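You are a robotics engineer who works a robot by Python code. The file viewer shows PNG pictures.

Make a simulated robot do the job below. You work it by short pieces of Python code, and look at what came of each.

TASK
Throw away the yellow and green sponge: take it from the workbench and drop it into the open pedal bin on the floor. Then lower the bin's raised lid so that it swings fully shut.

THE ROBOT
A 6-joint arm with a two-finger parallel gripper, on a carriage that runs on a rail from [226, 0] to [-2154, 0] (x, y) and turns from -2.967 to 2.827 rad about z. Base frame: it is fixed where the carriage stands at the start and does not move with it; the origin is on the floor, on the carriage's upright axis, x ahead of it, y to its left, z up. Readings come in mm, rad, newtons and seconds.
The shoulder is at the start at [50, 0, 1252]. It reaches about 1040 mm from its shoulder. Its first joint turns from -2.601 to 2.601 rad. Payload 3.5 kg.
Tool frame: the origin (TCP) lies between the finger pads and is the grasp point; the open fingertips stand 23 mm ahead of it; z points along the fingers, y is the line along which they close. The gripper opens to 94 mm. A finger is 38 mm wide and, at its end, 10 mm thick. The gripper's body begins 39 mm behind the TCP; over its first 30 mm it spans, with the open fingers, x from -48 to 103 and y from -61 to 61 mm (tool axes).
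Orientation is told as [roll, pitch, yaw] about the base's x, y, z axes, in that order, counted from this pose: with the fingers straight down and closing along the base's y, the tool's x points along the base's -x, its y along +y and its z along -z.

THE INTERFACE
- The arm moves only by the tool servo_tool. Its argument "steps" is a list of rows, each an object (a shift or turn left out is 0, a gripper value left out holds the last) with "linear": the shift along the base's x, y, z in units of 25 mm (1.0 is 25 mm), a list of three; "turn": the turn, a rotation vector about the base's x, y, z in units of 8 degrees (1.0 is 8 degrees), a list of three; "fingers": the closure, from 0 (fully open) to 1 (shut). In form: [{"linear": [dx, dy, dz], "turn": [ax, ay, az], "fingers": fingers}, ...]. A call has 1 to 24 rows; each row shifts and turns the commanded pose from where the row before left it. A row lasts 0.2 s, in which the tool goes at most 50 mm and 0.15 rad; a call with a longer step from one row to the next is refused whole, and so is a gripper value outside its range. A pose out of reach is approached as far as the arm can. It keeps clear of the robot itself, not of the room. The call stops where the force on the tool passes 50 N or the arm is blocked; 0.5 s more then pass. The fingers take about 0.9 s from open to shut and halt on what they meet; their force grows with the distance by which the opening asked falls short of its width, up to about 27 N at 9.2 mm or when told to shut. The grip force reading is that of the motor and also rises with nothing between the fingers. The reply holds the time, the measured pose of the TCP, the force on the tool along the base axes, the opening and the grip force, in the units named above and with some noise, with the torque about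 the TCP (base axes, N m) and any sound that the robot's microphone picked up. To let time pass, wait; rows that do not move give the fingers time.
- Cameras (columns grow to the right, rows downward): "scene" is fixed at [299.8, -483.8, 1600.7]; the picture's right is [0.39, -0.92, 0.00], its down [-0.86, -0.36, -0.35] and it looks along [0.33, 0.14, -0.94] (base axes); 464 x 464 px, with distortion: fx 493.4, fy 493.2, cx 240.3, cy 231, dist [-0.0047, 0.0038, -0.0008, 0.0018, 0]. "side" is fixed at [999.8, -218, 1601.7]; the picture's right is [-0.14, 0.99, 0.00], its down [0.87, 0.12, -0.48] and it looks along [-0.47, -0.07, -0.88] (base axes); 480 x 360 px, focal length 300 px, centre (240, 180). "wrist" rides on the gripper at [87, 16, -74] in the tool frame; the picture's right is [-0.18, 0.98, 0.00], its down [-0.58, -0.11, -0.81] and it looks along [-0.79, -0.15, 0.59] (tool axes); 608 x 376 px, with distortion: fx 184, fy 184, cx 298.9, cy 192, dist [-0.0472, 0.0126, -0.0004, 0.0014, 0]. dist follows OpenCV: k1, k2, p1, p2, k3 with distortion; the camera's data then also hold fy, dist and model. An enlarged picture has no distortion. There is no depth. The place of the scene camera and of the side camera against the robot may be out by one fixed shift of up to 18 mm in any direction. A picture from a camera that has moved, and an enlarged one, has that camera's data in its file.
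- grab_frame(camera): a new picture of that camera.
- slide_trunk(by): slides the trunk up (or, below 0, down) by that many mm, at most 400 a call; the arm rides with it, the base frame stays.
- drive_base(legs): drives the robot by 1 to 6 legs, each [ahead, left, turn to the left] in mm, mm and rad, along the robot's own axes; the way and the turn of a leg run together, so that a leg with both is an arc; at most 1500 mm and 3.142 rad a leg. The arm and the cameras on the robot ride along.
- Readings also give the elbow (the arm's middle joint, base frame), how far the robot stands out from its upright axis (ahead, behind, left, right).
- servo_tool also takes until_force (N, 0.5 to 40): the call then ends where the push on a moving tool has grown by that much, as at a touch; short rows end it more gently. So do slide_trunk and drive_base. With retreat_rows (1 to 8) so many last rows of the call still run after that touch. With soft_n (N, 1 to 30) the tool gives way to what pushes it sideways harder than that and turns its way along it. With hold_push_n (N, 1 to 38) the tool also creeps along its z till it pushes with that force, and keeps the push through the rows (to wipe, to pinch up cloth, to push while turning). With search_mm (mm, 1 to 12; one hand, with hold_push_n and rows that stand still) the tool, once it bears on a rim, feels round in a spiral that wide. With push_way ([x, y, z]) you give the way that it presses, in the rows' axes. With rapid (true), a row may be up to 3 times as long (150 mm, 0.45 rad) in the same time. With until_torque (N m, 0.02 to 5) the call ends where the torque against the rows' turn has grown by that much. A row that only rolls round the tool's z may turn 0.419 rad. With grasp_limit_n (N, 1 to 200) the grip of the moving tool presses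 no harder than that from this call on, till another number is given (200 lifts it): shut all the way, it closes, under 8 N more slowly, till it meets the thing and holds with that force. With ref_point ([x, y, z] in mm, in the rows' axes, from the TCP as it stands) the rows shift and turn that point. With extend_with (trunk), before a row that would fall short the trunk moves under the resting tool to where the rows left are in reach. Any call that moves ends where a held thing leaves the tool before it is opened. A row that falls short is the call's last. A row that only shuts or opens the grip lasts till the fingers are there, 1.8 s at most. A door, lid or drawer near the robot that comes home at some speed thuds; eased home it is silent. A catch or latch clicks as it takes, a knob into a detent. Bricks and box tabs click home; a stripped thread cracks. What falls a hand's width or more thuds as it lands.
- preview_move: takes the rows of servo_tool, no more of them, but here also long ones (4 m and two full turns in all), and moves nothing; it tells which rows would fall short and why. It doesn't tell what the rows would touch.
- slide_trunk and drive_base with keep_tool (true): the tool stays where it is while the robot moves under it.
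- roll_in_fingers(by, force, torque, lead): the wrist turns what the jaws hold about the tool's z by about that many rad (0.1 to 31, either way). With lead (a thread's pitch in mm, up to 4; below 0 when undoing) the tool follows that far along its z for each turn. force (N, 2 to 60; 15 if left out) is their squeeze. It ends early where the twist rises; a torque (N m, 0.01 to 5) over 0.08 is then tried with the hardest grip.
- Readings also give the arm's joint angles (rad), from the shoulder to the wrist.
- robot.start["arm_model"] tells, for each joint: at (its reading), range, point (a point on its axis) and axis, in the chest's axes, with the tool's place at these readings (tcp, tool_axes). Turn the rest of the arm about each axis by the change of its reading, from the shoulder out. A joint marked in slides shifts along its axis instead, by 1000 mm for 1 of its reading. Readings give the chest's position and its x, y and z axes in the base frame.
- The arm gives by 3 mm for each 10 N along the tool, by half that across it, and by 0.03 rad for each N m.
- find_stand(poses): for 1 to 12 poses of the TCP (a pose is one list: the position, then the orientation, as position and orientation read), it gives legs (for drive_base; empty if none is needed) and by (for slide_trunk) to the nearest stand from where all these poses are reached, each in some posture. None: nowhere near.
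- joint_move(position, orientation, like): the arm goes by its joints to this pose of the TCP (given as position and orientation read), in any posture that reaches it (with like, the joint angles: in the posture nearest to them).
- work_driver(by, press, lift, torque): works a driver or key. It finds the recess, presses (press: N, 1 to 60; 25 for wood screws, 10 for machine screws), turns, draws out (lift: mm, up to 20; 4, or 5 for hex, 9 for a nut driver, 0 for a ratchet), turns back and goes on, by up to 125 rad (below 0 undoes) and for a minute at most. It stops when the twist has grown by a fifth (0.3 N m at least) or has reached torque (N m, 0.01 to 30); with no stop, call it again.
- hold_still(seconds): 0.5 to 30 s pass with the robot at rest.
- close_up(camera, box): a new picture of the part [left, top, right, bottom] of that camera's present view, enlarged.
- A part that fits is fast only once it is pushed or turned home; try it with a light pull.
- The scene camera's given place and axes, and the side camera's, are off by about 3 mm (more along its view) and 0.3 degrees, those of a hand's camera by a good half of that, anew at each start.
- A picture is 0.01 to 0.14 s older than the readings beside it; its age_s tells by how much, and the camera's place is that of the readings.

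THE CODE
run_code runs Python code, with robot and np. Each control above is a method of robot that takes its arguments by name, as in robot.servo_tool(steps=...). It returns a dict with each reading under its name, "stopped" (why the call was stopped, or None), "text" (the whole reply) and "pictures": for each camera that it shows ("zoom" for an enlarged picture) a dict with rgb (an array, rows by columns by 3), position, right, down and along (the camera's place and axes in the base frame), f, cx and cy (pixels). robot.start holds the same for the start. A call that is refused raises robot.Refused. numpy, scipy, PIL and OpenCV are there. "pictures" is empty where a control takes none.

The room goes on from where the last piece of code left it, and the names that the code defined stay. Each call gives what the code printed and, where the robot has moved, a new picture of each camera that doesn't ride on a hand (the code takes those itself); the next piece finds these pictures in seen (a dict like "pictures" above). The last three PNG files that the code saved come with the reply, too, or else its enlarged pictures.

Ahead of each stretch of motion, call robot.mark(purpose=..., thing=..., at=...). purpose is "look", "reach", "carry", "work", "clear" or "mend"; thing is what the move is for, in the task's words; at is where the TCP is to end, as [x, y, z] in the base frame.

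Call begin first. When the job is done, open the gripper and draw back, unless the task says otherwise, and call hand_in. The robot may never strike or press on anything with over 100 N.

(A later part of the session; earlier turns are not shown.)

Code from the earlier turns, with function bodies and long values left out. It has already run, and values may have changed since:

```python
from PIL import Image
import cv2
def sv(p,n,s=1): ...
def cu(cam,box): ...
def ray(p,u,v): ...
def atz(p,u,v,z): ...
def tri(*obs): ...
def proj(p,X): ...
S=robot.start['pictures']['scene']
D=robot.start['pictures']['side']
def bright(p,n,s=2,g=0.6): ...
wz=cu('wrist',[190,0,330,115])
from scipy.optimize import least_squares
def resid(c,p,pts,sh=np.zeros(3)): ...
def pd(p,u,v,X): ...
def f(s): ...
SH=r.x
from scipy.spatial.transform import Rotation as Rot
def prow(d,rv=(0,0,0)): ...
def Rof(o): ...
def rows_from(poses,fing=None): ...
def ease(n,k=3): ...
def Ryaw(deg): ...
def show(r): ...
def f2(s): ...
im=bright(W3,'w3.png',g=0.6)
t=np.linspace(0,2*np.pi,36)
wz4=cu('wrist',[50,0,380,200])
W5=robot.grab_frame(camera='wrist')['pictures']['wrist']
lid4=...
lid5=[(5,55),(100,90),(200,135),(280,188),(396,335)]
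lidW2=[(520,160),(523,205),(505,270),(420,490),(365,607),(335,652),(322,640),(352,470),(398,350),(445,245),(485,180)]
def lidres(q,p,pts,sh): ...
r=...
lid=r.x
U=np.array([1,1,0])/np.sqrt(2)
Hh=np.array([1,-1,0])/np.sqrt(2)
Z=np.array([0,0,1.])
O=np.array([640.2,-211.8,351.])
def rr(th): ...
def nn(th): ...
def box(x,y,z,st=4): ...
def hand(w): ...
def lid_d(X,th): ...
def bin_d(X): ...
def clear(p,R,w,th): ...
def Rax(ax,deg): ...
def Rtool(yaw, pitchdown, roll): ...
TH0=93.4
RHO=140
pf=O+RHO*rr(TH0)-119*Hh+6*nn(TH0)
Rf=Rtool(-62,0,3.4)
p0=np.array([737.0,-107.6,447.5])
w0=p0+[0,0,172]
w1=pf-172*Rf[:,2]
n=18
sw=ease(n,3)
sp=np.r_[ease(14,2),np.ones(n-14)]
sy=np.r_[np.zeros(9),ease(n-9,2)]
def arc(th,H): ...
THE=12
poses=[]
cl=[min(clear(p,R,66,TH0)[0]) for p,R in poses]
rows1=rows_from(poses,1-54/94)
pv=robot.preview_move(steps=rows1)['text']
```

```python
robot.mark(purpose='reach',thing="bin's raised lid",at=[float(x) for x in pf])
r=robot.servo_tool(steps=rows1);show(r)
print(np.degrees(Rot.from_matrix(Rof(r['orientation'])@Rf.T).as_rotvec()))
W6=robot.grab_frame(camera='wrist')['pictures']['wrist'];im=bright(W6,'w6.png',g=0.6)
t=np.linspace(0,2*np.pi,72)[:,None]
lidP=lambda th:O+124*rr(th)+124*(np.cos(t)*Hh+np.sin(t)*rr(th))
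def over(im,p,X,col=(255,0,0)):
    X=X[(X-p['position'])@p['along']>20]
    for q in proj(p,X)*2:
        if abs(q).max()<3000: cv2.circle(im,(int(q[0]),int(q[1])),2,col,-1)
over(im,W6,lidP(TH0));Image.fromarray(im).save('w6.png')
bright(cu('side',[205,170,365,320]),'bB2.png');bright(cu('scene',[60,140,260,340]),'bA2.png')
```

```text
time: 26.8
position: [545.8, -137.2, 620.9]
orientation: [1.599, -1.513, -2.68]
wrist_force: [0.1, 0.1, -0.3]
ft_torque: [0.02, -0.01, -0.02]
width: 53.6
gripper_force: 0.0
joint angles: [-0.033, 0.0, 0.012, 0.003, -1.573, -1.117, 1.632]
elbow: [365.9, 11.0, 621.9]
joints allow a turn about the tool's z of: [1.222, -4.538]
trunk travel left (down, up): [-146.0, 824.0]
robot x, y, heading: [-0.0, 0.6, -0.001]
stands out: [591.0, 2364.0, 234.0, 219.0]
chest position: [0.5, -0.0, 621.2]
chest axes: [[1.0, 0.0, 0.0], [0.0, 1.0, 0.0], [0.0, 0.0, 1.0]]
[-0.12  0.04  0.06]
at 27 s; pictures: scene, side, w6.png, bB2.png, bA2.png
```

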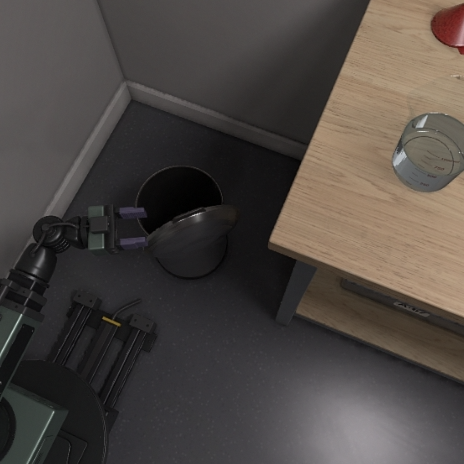

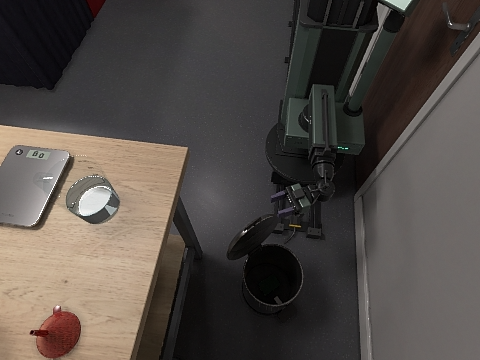

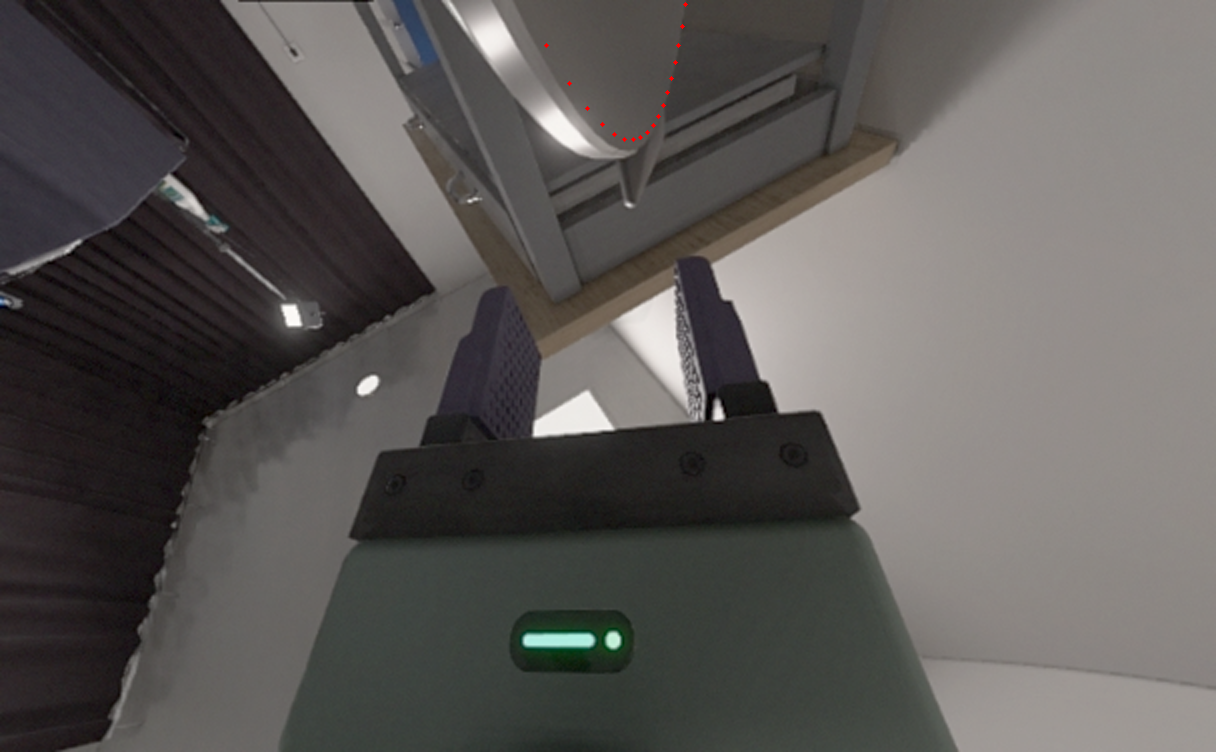

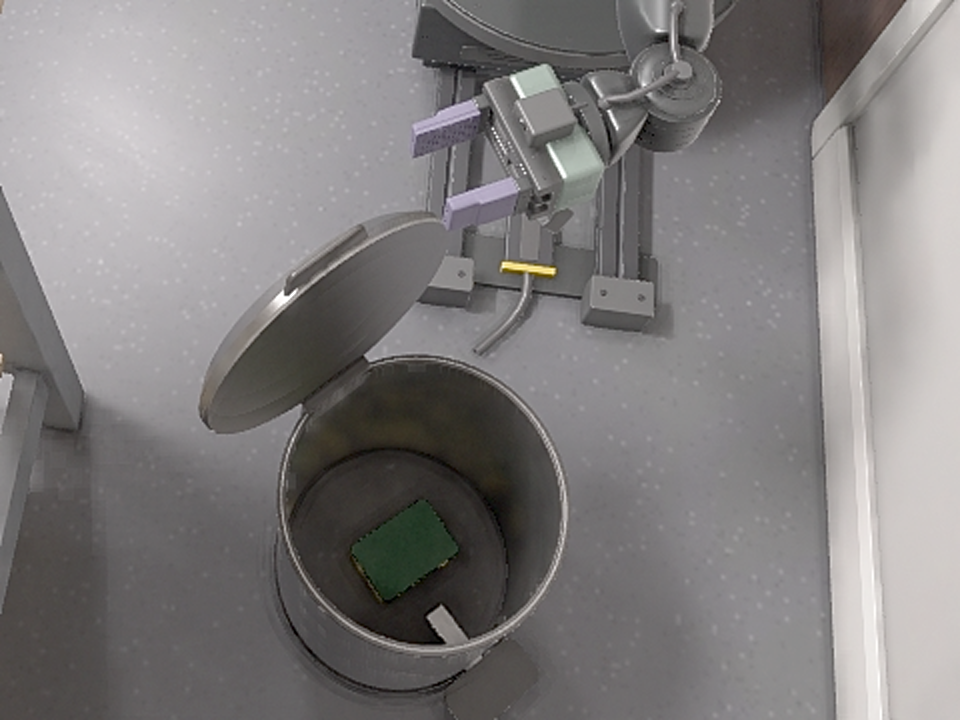

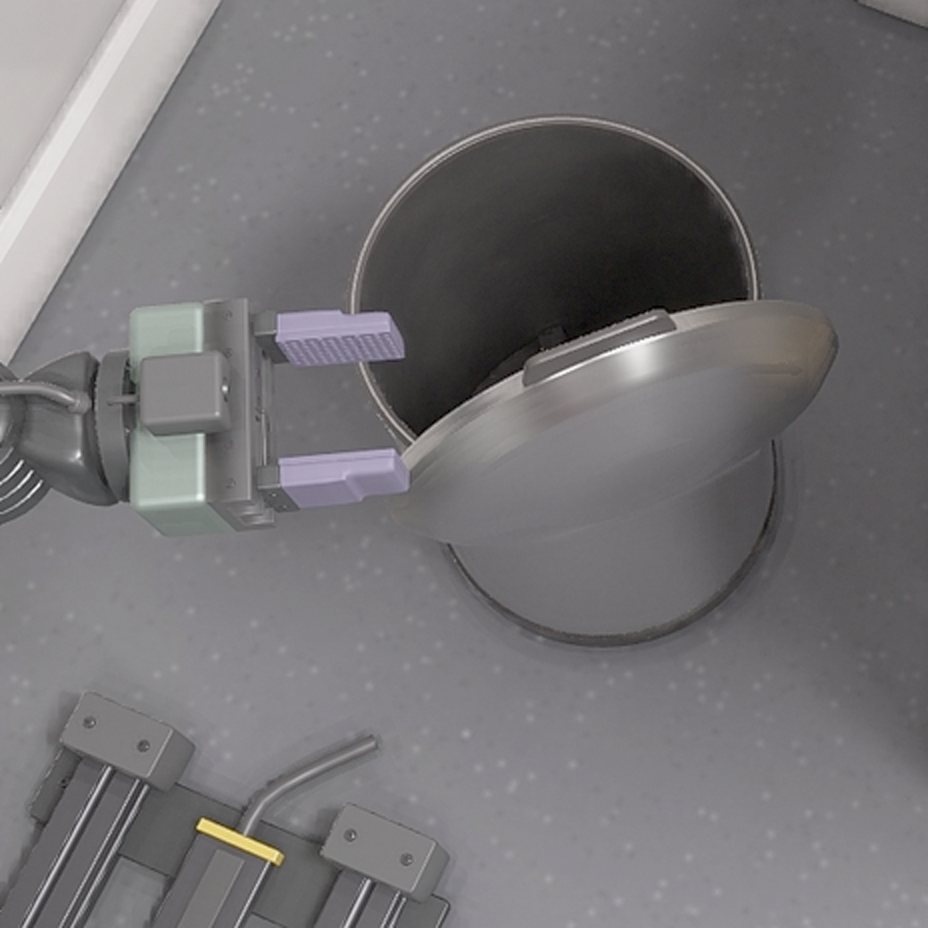

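```python
lid6=[(497,3),(520,45),(560,105),(600,143),(630,150),(655,128),(672,80),(686,10)]
q=least_squares(lambda q:lidres(q,wz4,lid4,0*SH)+lidres(q,W5,lid5,0*SH)+lidres(q,wz,lidW2,0*SH)+[2*x for x in lidres(q,W6,lid6,0*SH)],lid,x_scale=[10,10,10,.1,.1,10]);print(q.x,np.degrees(q.x[3:5]),q.fun.round(1))
c=q.x[:3];az,el,RL=q.x[3:];edge=c-RL*np.array([np.sin(az),-np.cos(az),0]);v=edge-O
print('edge rho,eta,nu',v@rr(TH0),v@Hh,v@nn(TH0))
assert abs(v@nn(TH0))<7 and abs(v@Hh+124)<8
r=robot.slide_trunk(by=-130);show(r)
W7=robot.grab_frame(camera='wrist')['pictures']['wrist'];im=bright(W7,'w7.png',g=0.6)
over(im,W7,lidP(TH0));Image.fromarray(im).save('w7.png')
bright(cu('side',[205,170,365,320]),'bB2.png');bright(cu('scene',[60,140,260,340]),'bA2.png')
```

```text
[ 633.51 -215.74  475.03    0.79    0.06  125.99] [45.44  3.44] [-3.7 -2.6 -1.4 -0.7  2.1 -0.2 -1.6  1.1  1.5  1.1  1.   0.5 -3.  -1.3
  0.8  1.4  0.7 -1.8  1.5 -0.  -3.6 -1.7  0.3 -2.9 -0.6 -1.6 -1.7 -2.7
  1.7  2.1  2.3  1.3 -0.1 -0.2 -0.6  0.5]
edge rho,eta,nu 124.3132686114499 -127.92984489064172 1.1152481897148898
time: 28.8
position: [547.3, -137.4, 491.4]
orientation: [1.599, -1.514, -2.684]
wrist_force: [0.4, -0.7, -0.1]
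ft_torque: [0.02, 0.03, -0.03]
width: 53.6
gripper_force: 0.1
joint angles: [-0.033, 0.0, 0.012, 0.003, -1.573, -1.117, 1.632]
elbow: [365.7, 10.1, 490.1]
trunk travel left (down, up): [-16.0, 954.0]
robot x, y, heading: [-0.0, 0.6, -0.001]
stands out: [591.0, 2364.0, 234.0, 219.0]
chest position: [-0.5, -1.0, 491.6]
chest axes: [[1.0, 0.0, 0.0], [0.0, 1.0, 0.0], [0.0, 0.0, 1.0]]
at 29 s; pictures: scene, side, w7.png, bB2.png, bA2.png
```

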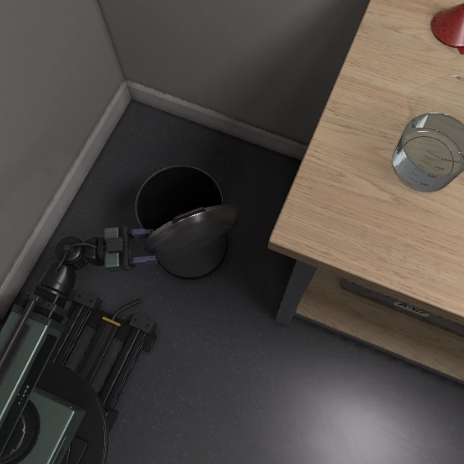

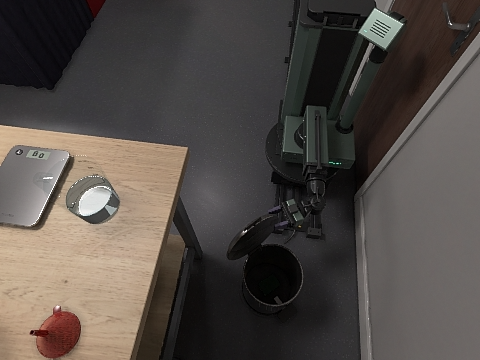

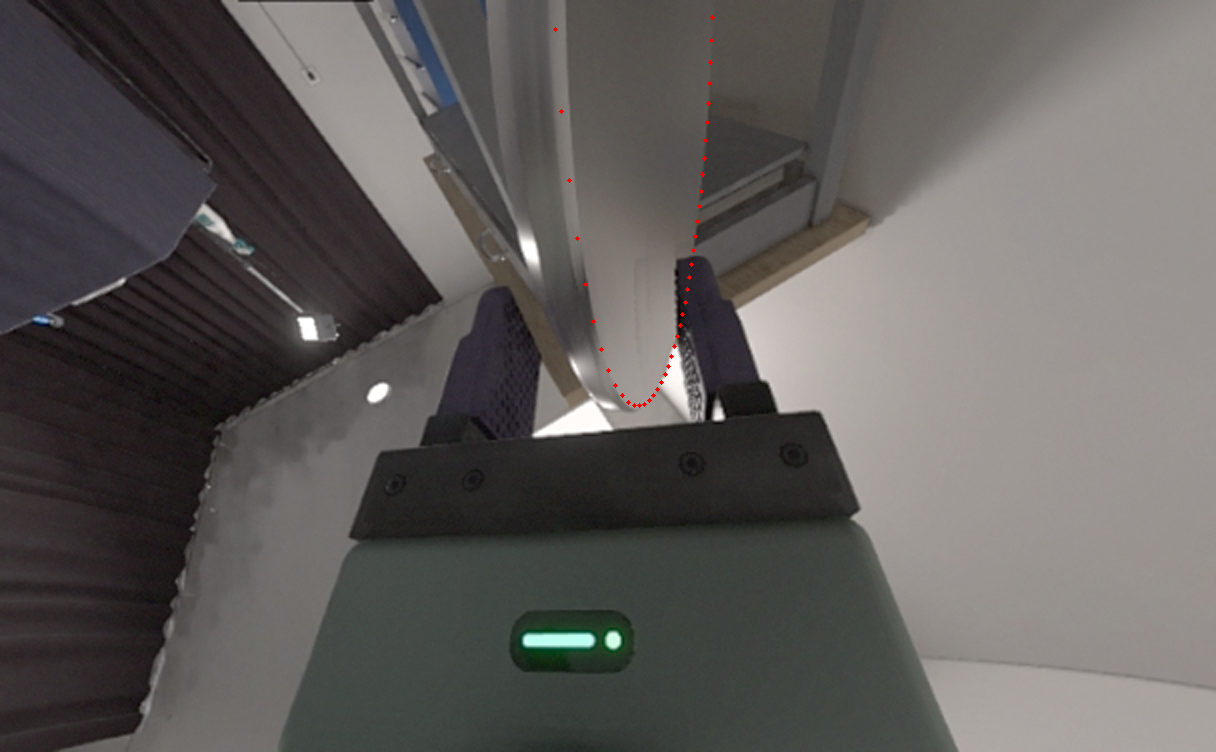

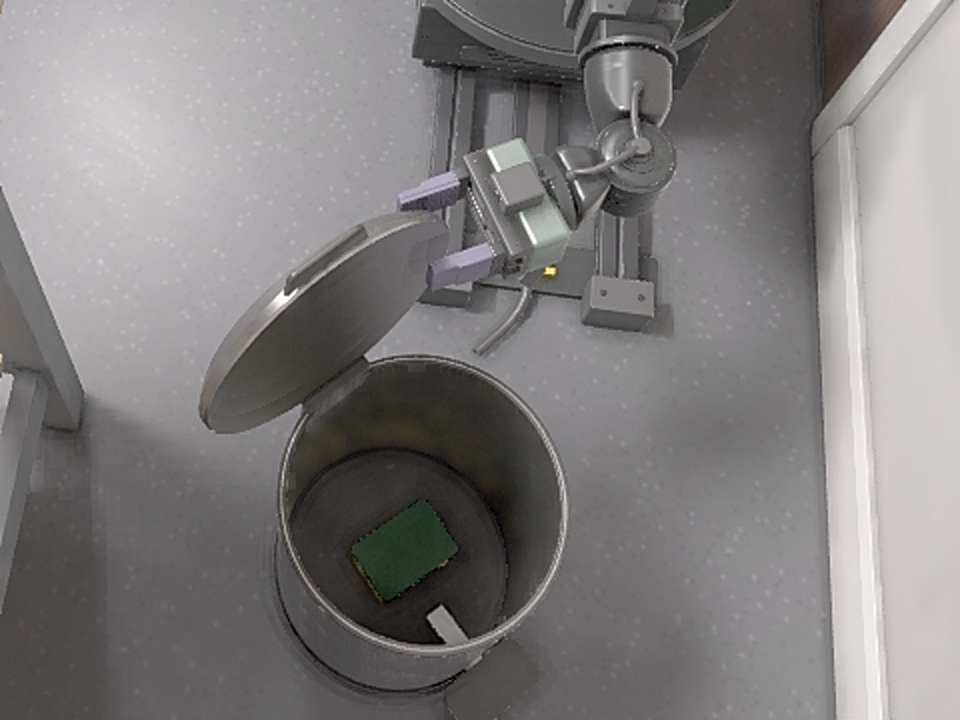

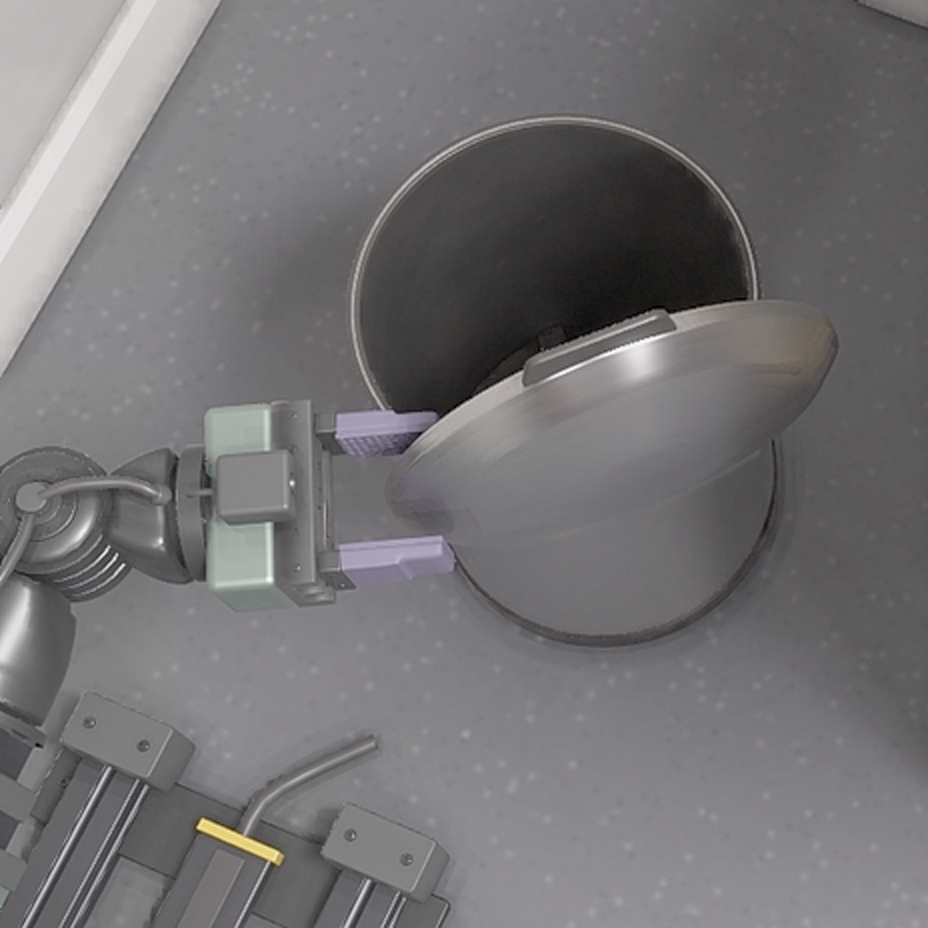

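```python
HC=491.0
def arc(th):
    s=(TH0-th)/(TH0-THE)
    nu=6+10*s; eta=-118+0*s
    p=O+RHO*rr(th)+eta*Hh+nu*nn(th)
    al=np.degrees(np.arcsin((HC-p[2])/172))
    k=min(1,s*1.3);yaw=-62+17*k
    R=Rtool(yaw,al,0)
    y=-nn(th);y=y-R[:,2]*(y@R[:,2]);y/=np.linalg.norm(y)
    return p,np.c_[np.cross(y,R[:,2]),y,R[:,2]]
THE=15
WG=46
for th in np.linspace(TH0,THE,10):
    p,R=arc(th)
    ths=np.arange(th-15,th+15,0.5);ok=[t for t in ths if min(clear(p,R,WG,t)[0])>0.5]
    tip=p+R@[0,WG/2,23]
    print(round(th,1),p,R[:,2],(ok[0],ok[-1]) if ok else None,clear(p,R,WG,th),'tip eta',round((tip-O)@Hh,1))
posesA=[arc(TH0+(THE-TH0)*s) for s in ease(24,2)]
posesA[0]=(np.array(r['position']),Rof(r['orientation']))
rowsA=rows_from(posesA,1-WG/94)
print(max(np.linalg.norm(x['turn'])*8 for x in rowsA),max(np.linalg.norm(x['linear'])*25 for x in rowsA))
print(robot.preview_move(steps=rowsA)['text'])
```

```text
93.4 [ 546.66 -138.47  490.4 ] [ 0.47 -0.88 -0.  ] (np.float64(90.4), np.float64(98.9)) ([9.3, 13.5, 31.3], [122.3, 139.1, 65.1]) tip eta -89.3
84.7 [ 560.92 -124.2   491.06] [ 0.51 -0.86  0.  ] (np.float64(81.6888888888889), np.float64(90.1888888888889)) ([9.4, 14.9, 31.8], [115.1, 135.3, 67.1]) tip eta -90.0
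76.0 [ 575.11 -110.02  488.82] [ 0.54 -0.84 -0.01] (np.float64(72.97777777777779), np.float64(81.47777777777779)) ([9.7, 15.9, 32.4], [106.1, 130.6, 70.9]) tip eta -90.9
67.3 [588.93 -96.19 483.73] [ 0.58 -0.81 -0.04] (np.float64(63.766666666666666), np.float64(72.76666666666667)) ([10.3, 15.6, 33.0], [96.2, 124.9, 75.9]) tip eta -92.2
58.6 [602.1  -83.02 475.89] [ 0.61 -0.79 -0.09] (np.float64(55.05555555555556), np.float64(63.55555555555556)) ([11.1, 14.7, 33.5], [85.8, 117.9, 77.9]) tip eta -93.9
49.8 [614.35 -70.77 465.45] [ 0.64 -0.75 -0.15] (np.float64(46.34444444444445), np.float64(54.34444444444445)) ([11.3, 13.2, 34.0], [73.4, 109.5, 70.5]) tip eta -96.1
41.1 [625.43 -59.69 452.63] [ 0.66 -0.72 -0.22] (np.float64(38.13333333333333), np.float64(45.13333333333333)) ([9.7, 11.1, 34.0], [59.0, 99.0, 65.6]) tip eta -98.8
32.4 [635.1  -50.02 437.69] [ 0.67 -0.67 -0.31] (np.float64(29.422222222222217), np.float64(35.42222222222222)) ([8.5, 8.5, 34.3], [42.1, 86.6, 63.3]) tip eta -102.1
23.7 [643.17 -41.96 420.93] [ 0.65 -0.65 -0.41] (np.float64(21.21111111111111), np.float64(25.71111111111111)) ([7.4, 5.9, 34.7], [24.1, 72.5, 63.1]) tip eta -105.4
15.0 [649.45 -35.67 402.69] [ 0.61 -0.61 -0.51] (np.float64(12.5), np.float64(15.5)) ([6.7, 2.6, 35.7], [6.0, 57.1, 61.3]) tip eta -109.5
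4.363814815873513 8.306678776177845
every row is in reach
at 29 s; pictures: scene, side
```

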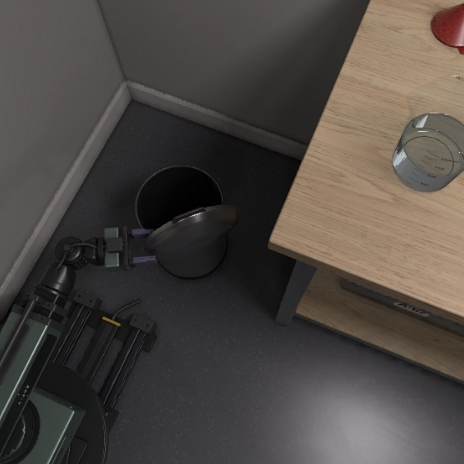

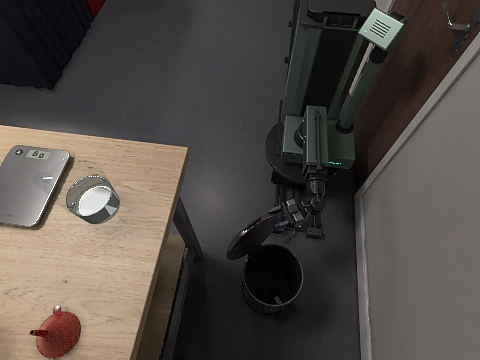

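```python
def arc(th):
    s=(TH0-th)/(TH0-THE)
    nu=6+14*s; eta=-118+1.5*s
    p=O+RHO*rr(th)+eta*Hh+nu*nn(th)
    al=np.degrees(np.arcsin((HC-p[2])/172))
    k=min(1,s*1.3);yaw=-62+17*k
    R=Rtool(yaw,al,0)
    y=-nn(th);y=y-R[:,2]*(y@R[:,2]);y/=np.linalg.norm(y)
    return p,np.c_[np.cross(y,R[:,2]),y,R[:,2]]
posesA=[arc(TH0+(THE-TH0)*s) for s in ease(24,2)]
posesA[0]=(np.array(r['position']),Rof(r['orientation']))
print(clear(*posesA[-1],54,THE))
rowsA=rows_from(posesA)
robot.mark(purpose='work',thing="bin's raised lid",at=[float(x) for x in posesA[-1][0]])
r=robot.servo_tool(steps=rowsA,until_force=9);show(r)
W8=robot.grab_frame(camera='wrist')['pictures']['wrist'];im=bright(W8,'w8.png',g=0.6)
over(im,W8,lidP(12.5));Image.fromarray(im).save('w8.png')
bright(cu('side',[205,170,365,320]),'bB2.png');bright(cu('scene',[60,120,260,320]),'bA2.png')
```

```text
([6.4, 10.3, 36.4], [6.6, 65.5, 60.6])
time: 36.5
position: [648.7, -39.1, 406.5]
orientation: [-1.036, -0.259, 0.638]
wrist_force: [0.4, 0.3, -0.4]
ft_torque: [-0.03, 0.01, 0.02]
width: 53.7
gripper_force: 0.2
joint angles: [-0.136, 0.0, 0.052, 0.045, -0.953, -1.014, -0.059]
elbow: [442.9, 54.4, 490.9]
joints allow a turn about the tool's z of: [2.967, -2.967]
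trunk travel left (down, up): [-16.0, 954.0]
robot x, y, heading: [-0.0, 0.6, -0.001]
stands out: [682.0, 2364.0, 234.0, 218.0]
chest position: [-0.5, -1.0, 491.6]
chest axes: [[1.0, 0.0, -0.0001], [0.0, 1.0, 0.0], [0.0001, 0.0, 1.0]]
at 36 s; pictures: scene, side, w8.png, bB2.png, bA2.png
```

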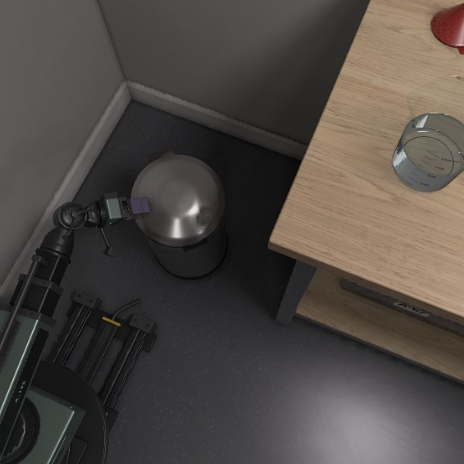

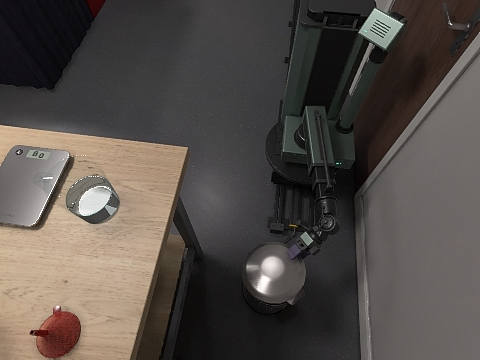

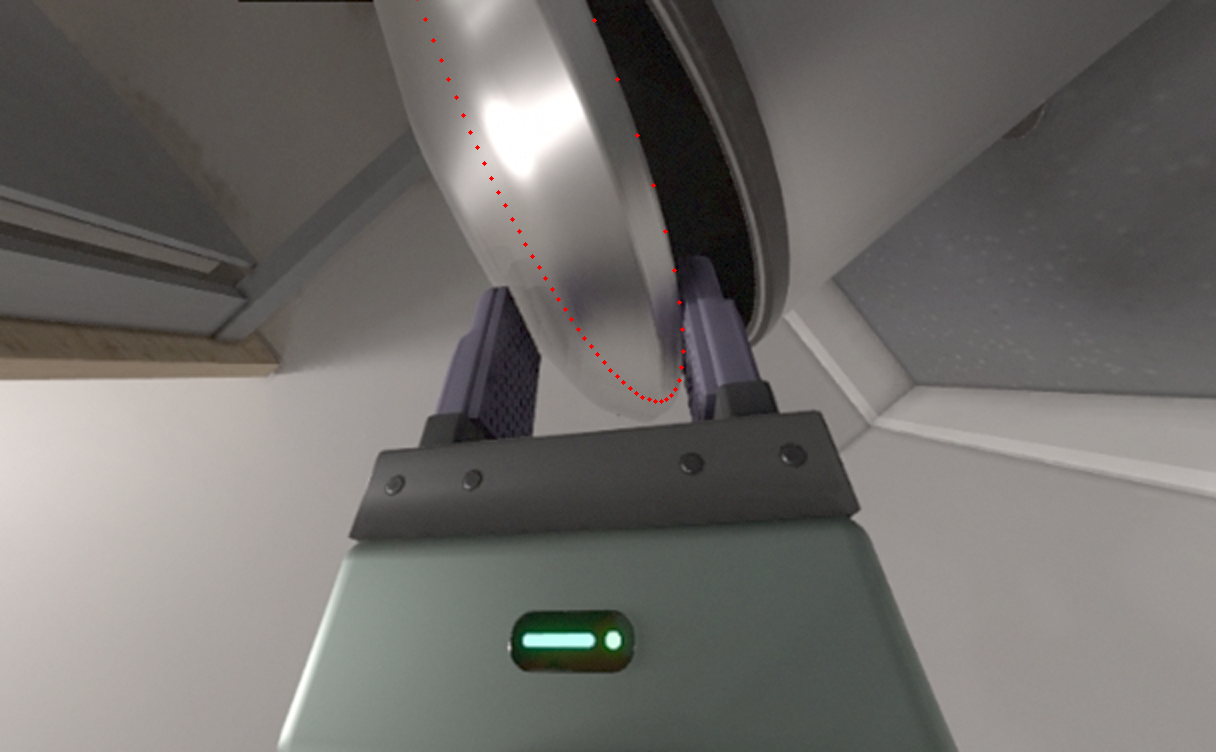

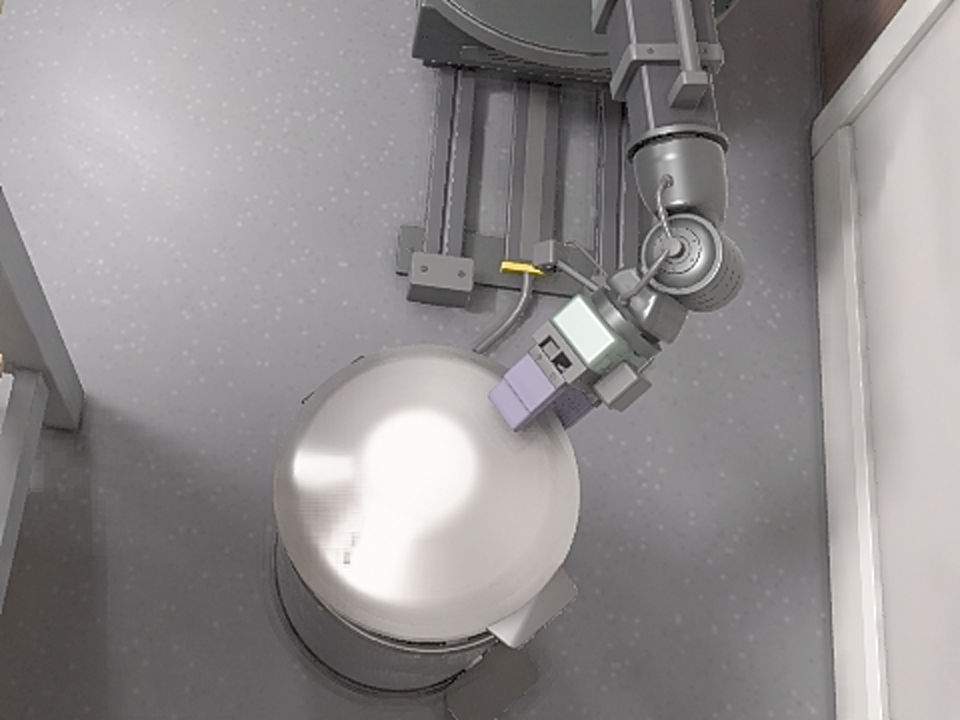

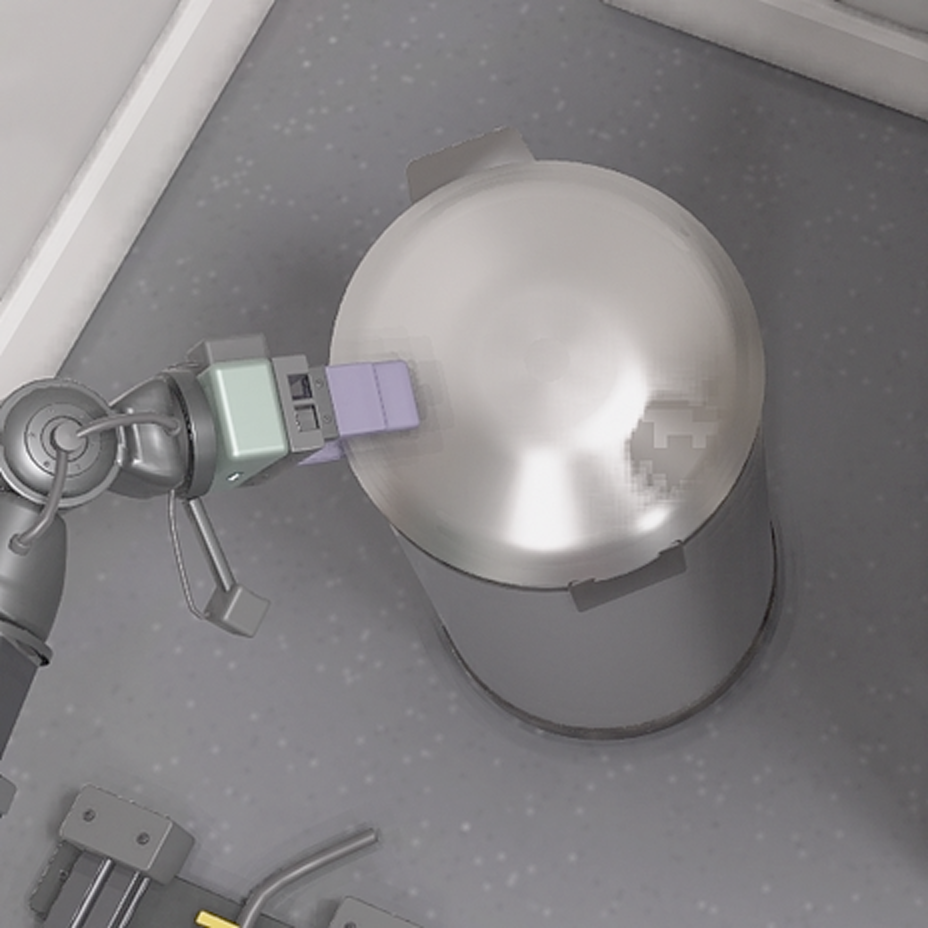

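```python
st=[2,3,3,3,3,4,6,10,16,20,18,12,6]
rows=[]
for i,d in enumerate(st):
    x={'linear':[float(k) for k in -Hh*d/25]}
    if i>=8: x['fingers']=0.0
    rows.append(x)
print(robot.preview_move(steps=rows)['text'])
robot.mark(purpose='clear',thing="bin's raised lid",at=[float(x) for x in np.array(r['position'])-Hh*sum(st)])
r=robot.servo_tool(steps=rows);show(r)
W9=robot.grab_frame(camera='wrist')['pictures']['wrist'];im=bright(W9,'w9.png',g=0.6)
over(im,W9,lidP(0));Image.fromarray(im).save('w9.png')
bright(cu('side',[205,170,365,320]),'bB2.png');bright(cu('scene',[60,120,260,320]),'bA2.png')
```

```text
every row is in reach
time: 39.4
position: [574.4, 37.9, 407.3]
orientation: [-1.039, -0.261, 0.635]
wrist_force: [0.0, 0.4, 0.8]
ft_torque: [-0.01, 0.0, 0.0]
width: 93.4
gripper_force: 0.0
joint angles: [-0.328, 0.0, 0.024, 0.017, -1.009, -1.173, 0.061]
elbow: [372.7, 110.9, 492.7]
joints allow a turn about the tool's z of: [2.793, -2.967]
trunk travel left (down, up): [-16.0, 954.0]
robot x, y, heading: [-0.0, 0.6, -0.001]
stands out: [610.0, 2364.0, 234.0, 219.0]
chest position: [-0.5, -1.0, 491.6]
chest axes: [[1.0, 0.0, 0.0], [0.0, 1.0, 0.0], [0.0, 0.0, 1.0]]
heard: thud
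at 39 s; pictures: scene, side, w9.png, bB2.png, bA2.png
```

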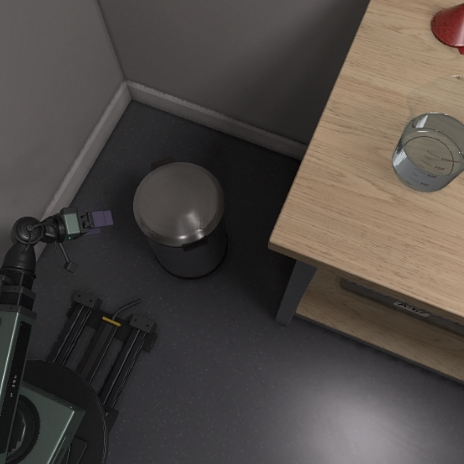

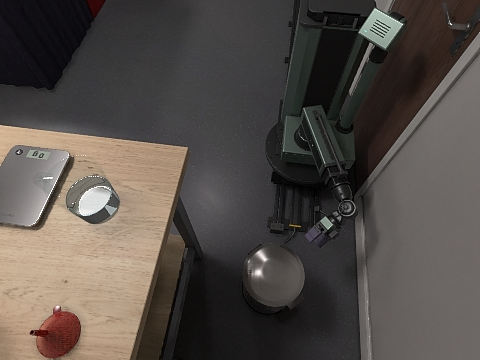

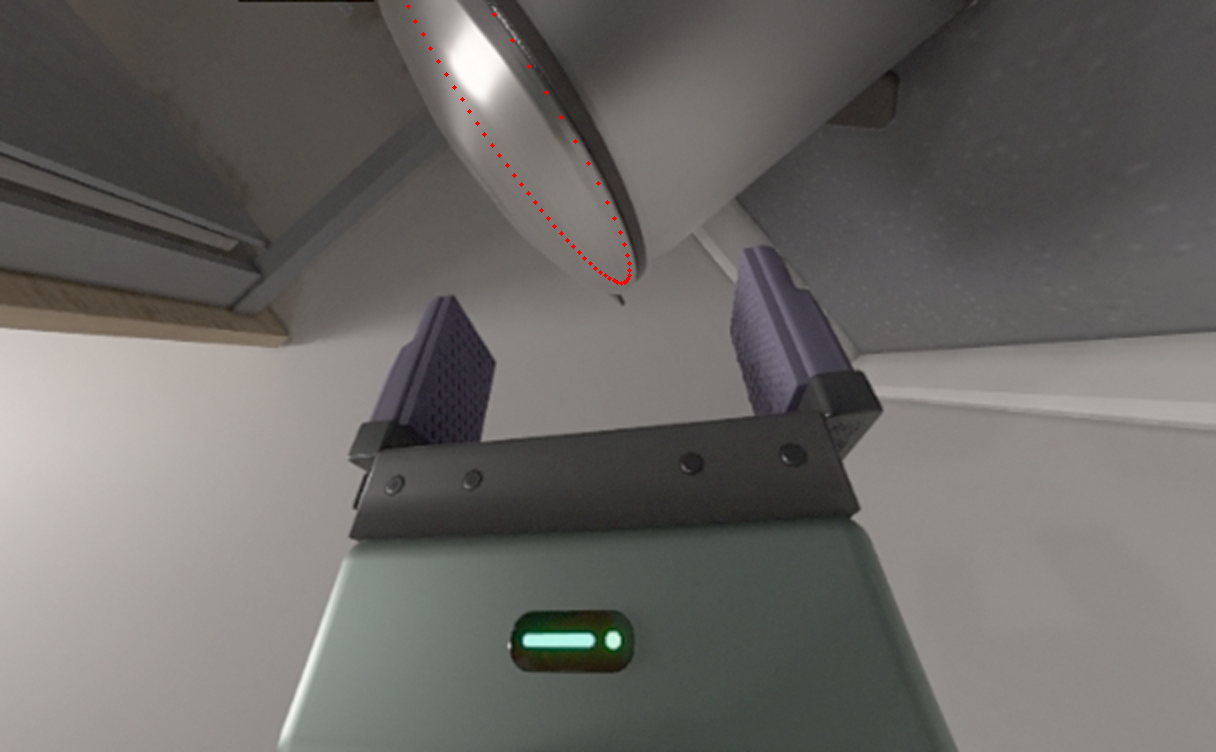

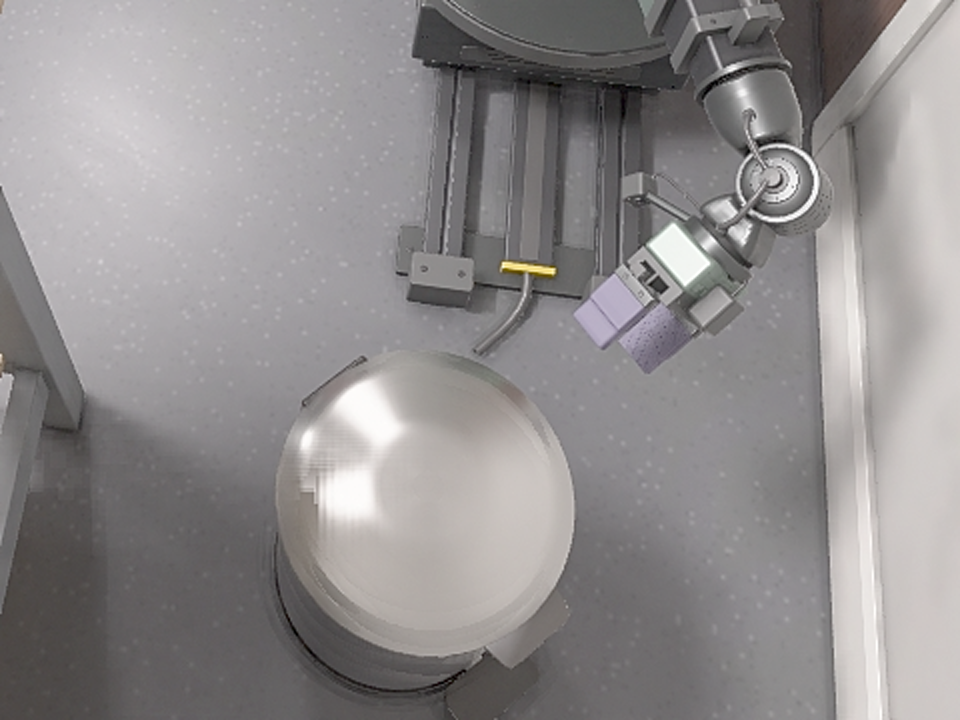

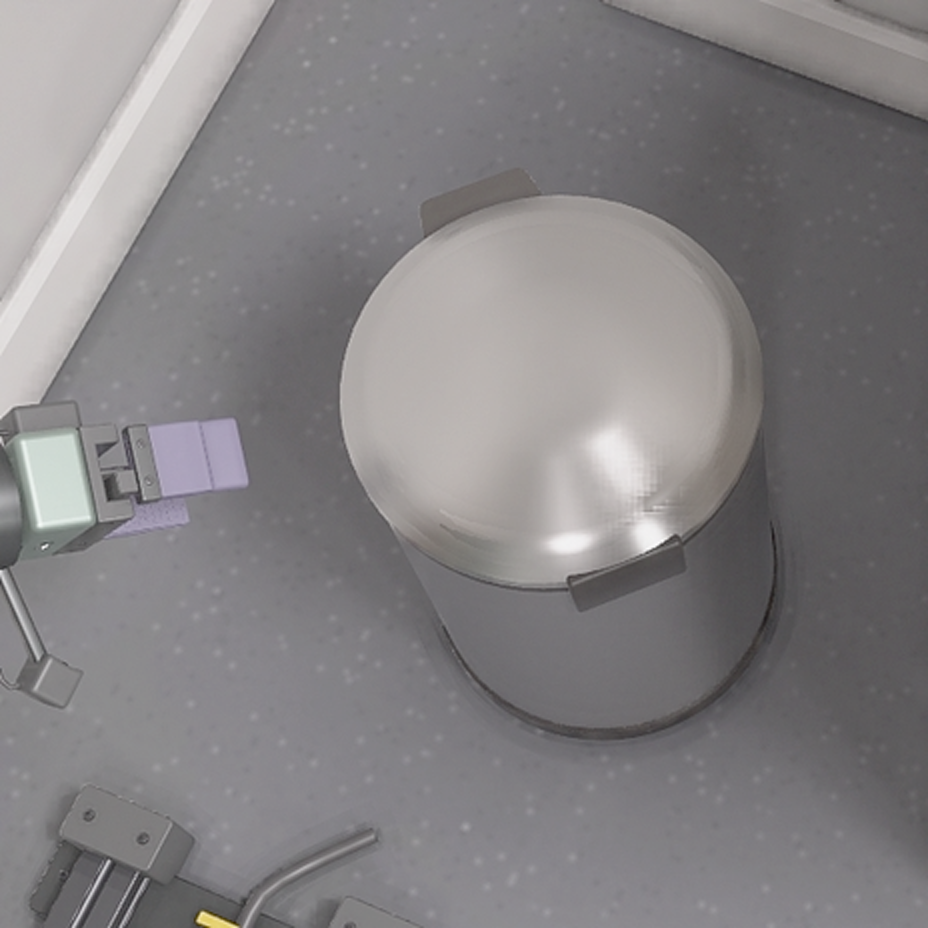

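```python
bright(cu('wrist',[210,0,370,160]),'seam.png',g=0.6)
a=robot.grab_frame(camera='scene')['pictures']['scene']['rgb'];b=robot.grab_frame(camera='side')['pictures']['side']['rgb']
Image.fromarray(np.hstack([S['rgb'],a]).astype('uint8')).save('cmpA.png');Image.fromarray(np.hstack([D['rgb'],b]).astype('uint8')).save('cmpB.png')
```

```text
at 39 s; pictures: seam.png, cmpA.png, cmpB.png
```

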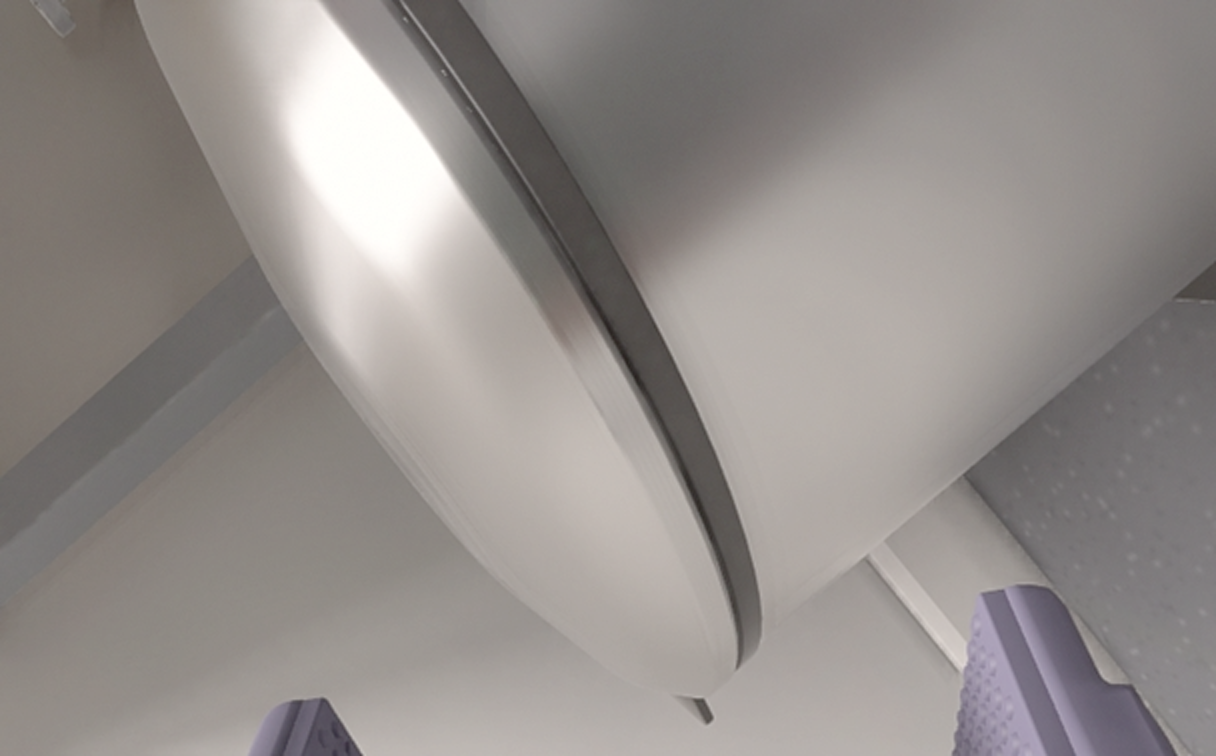

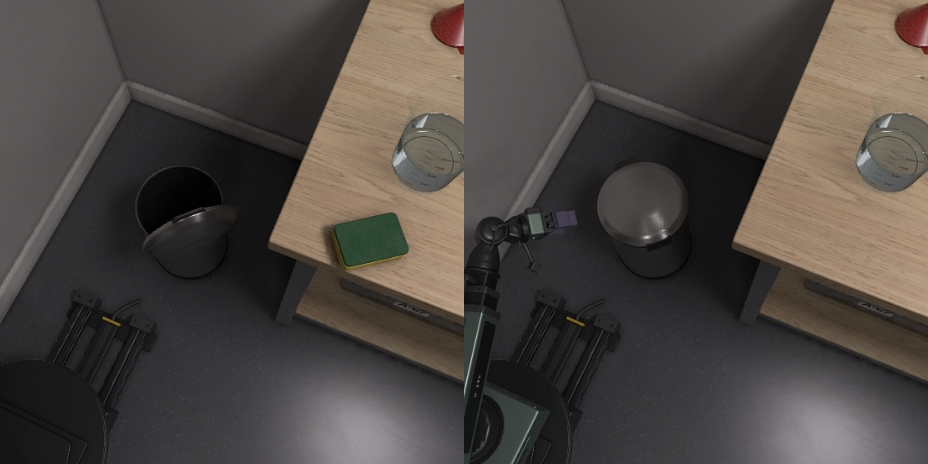

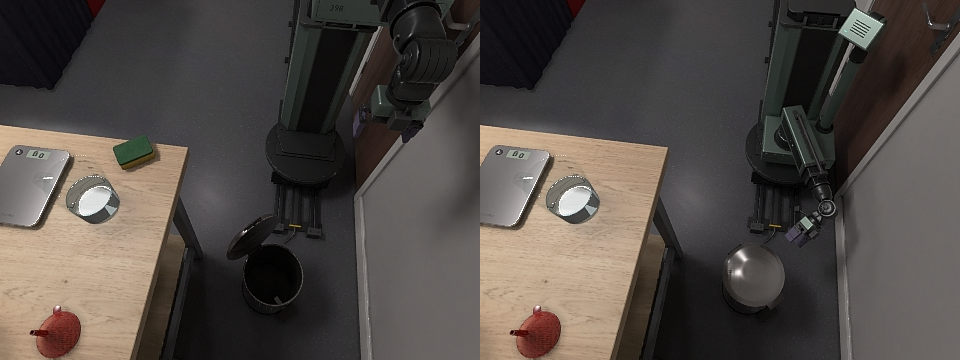

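Request:
hand_in()

```text
Handed in.
```

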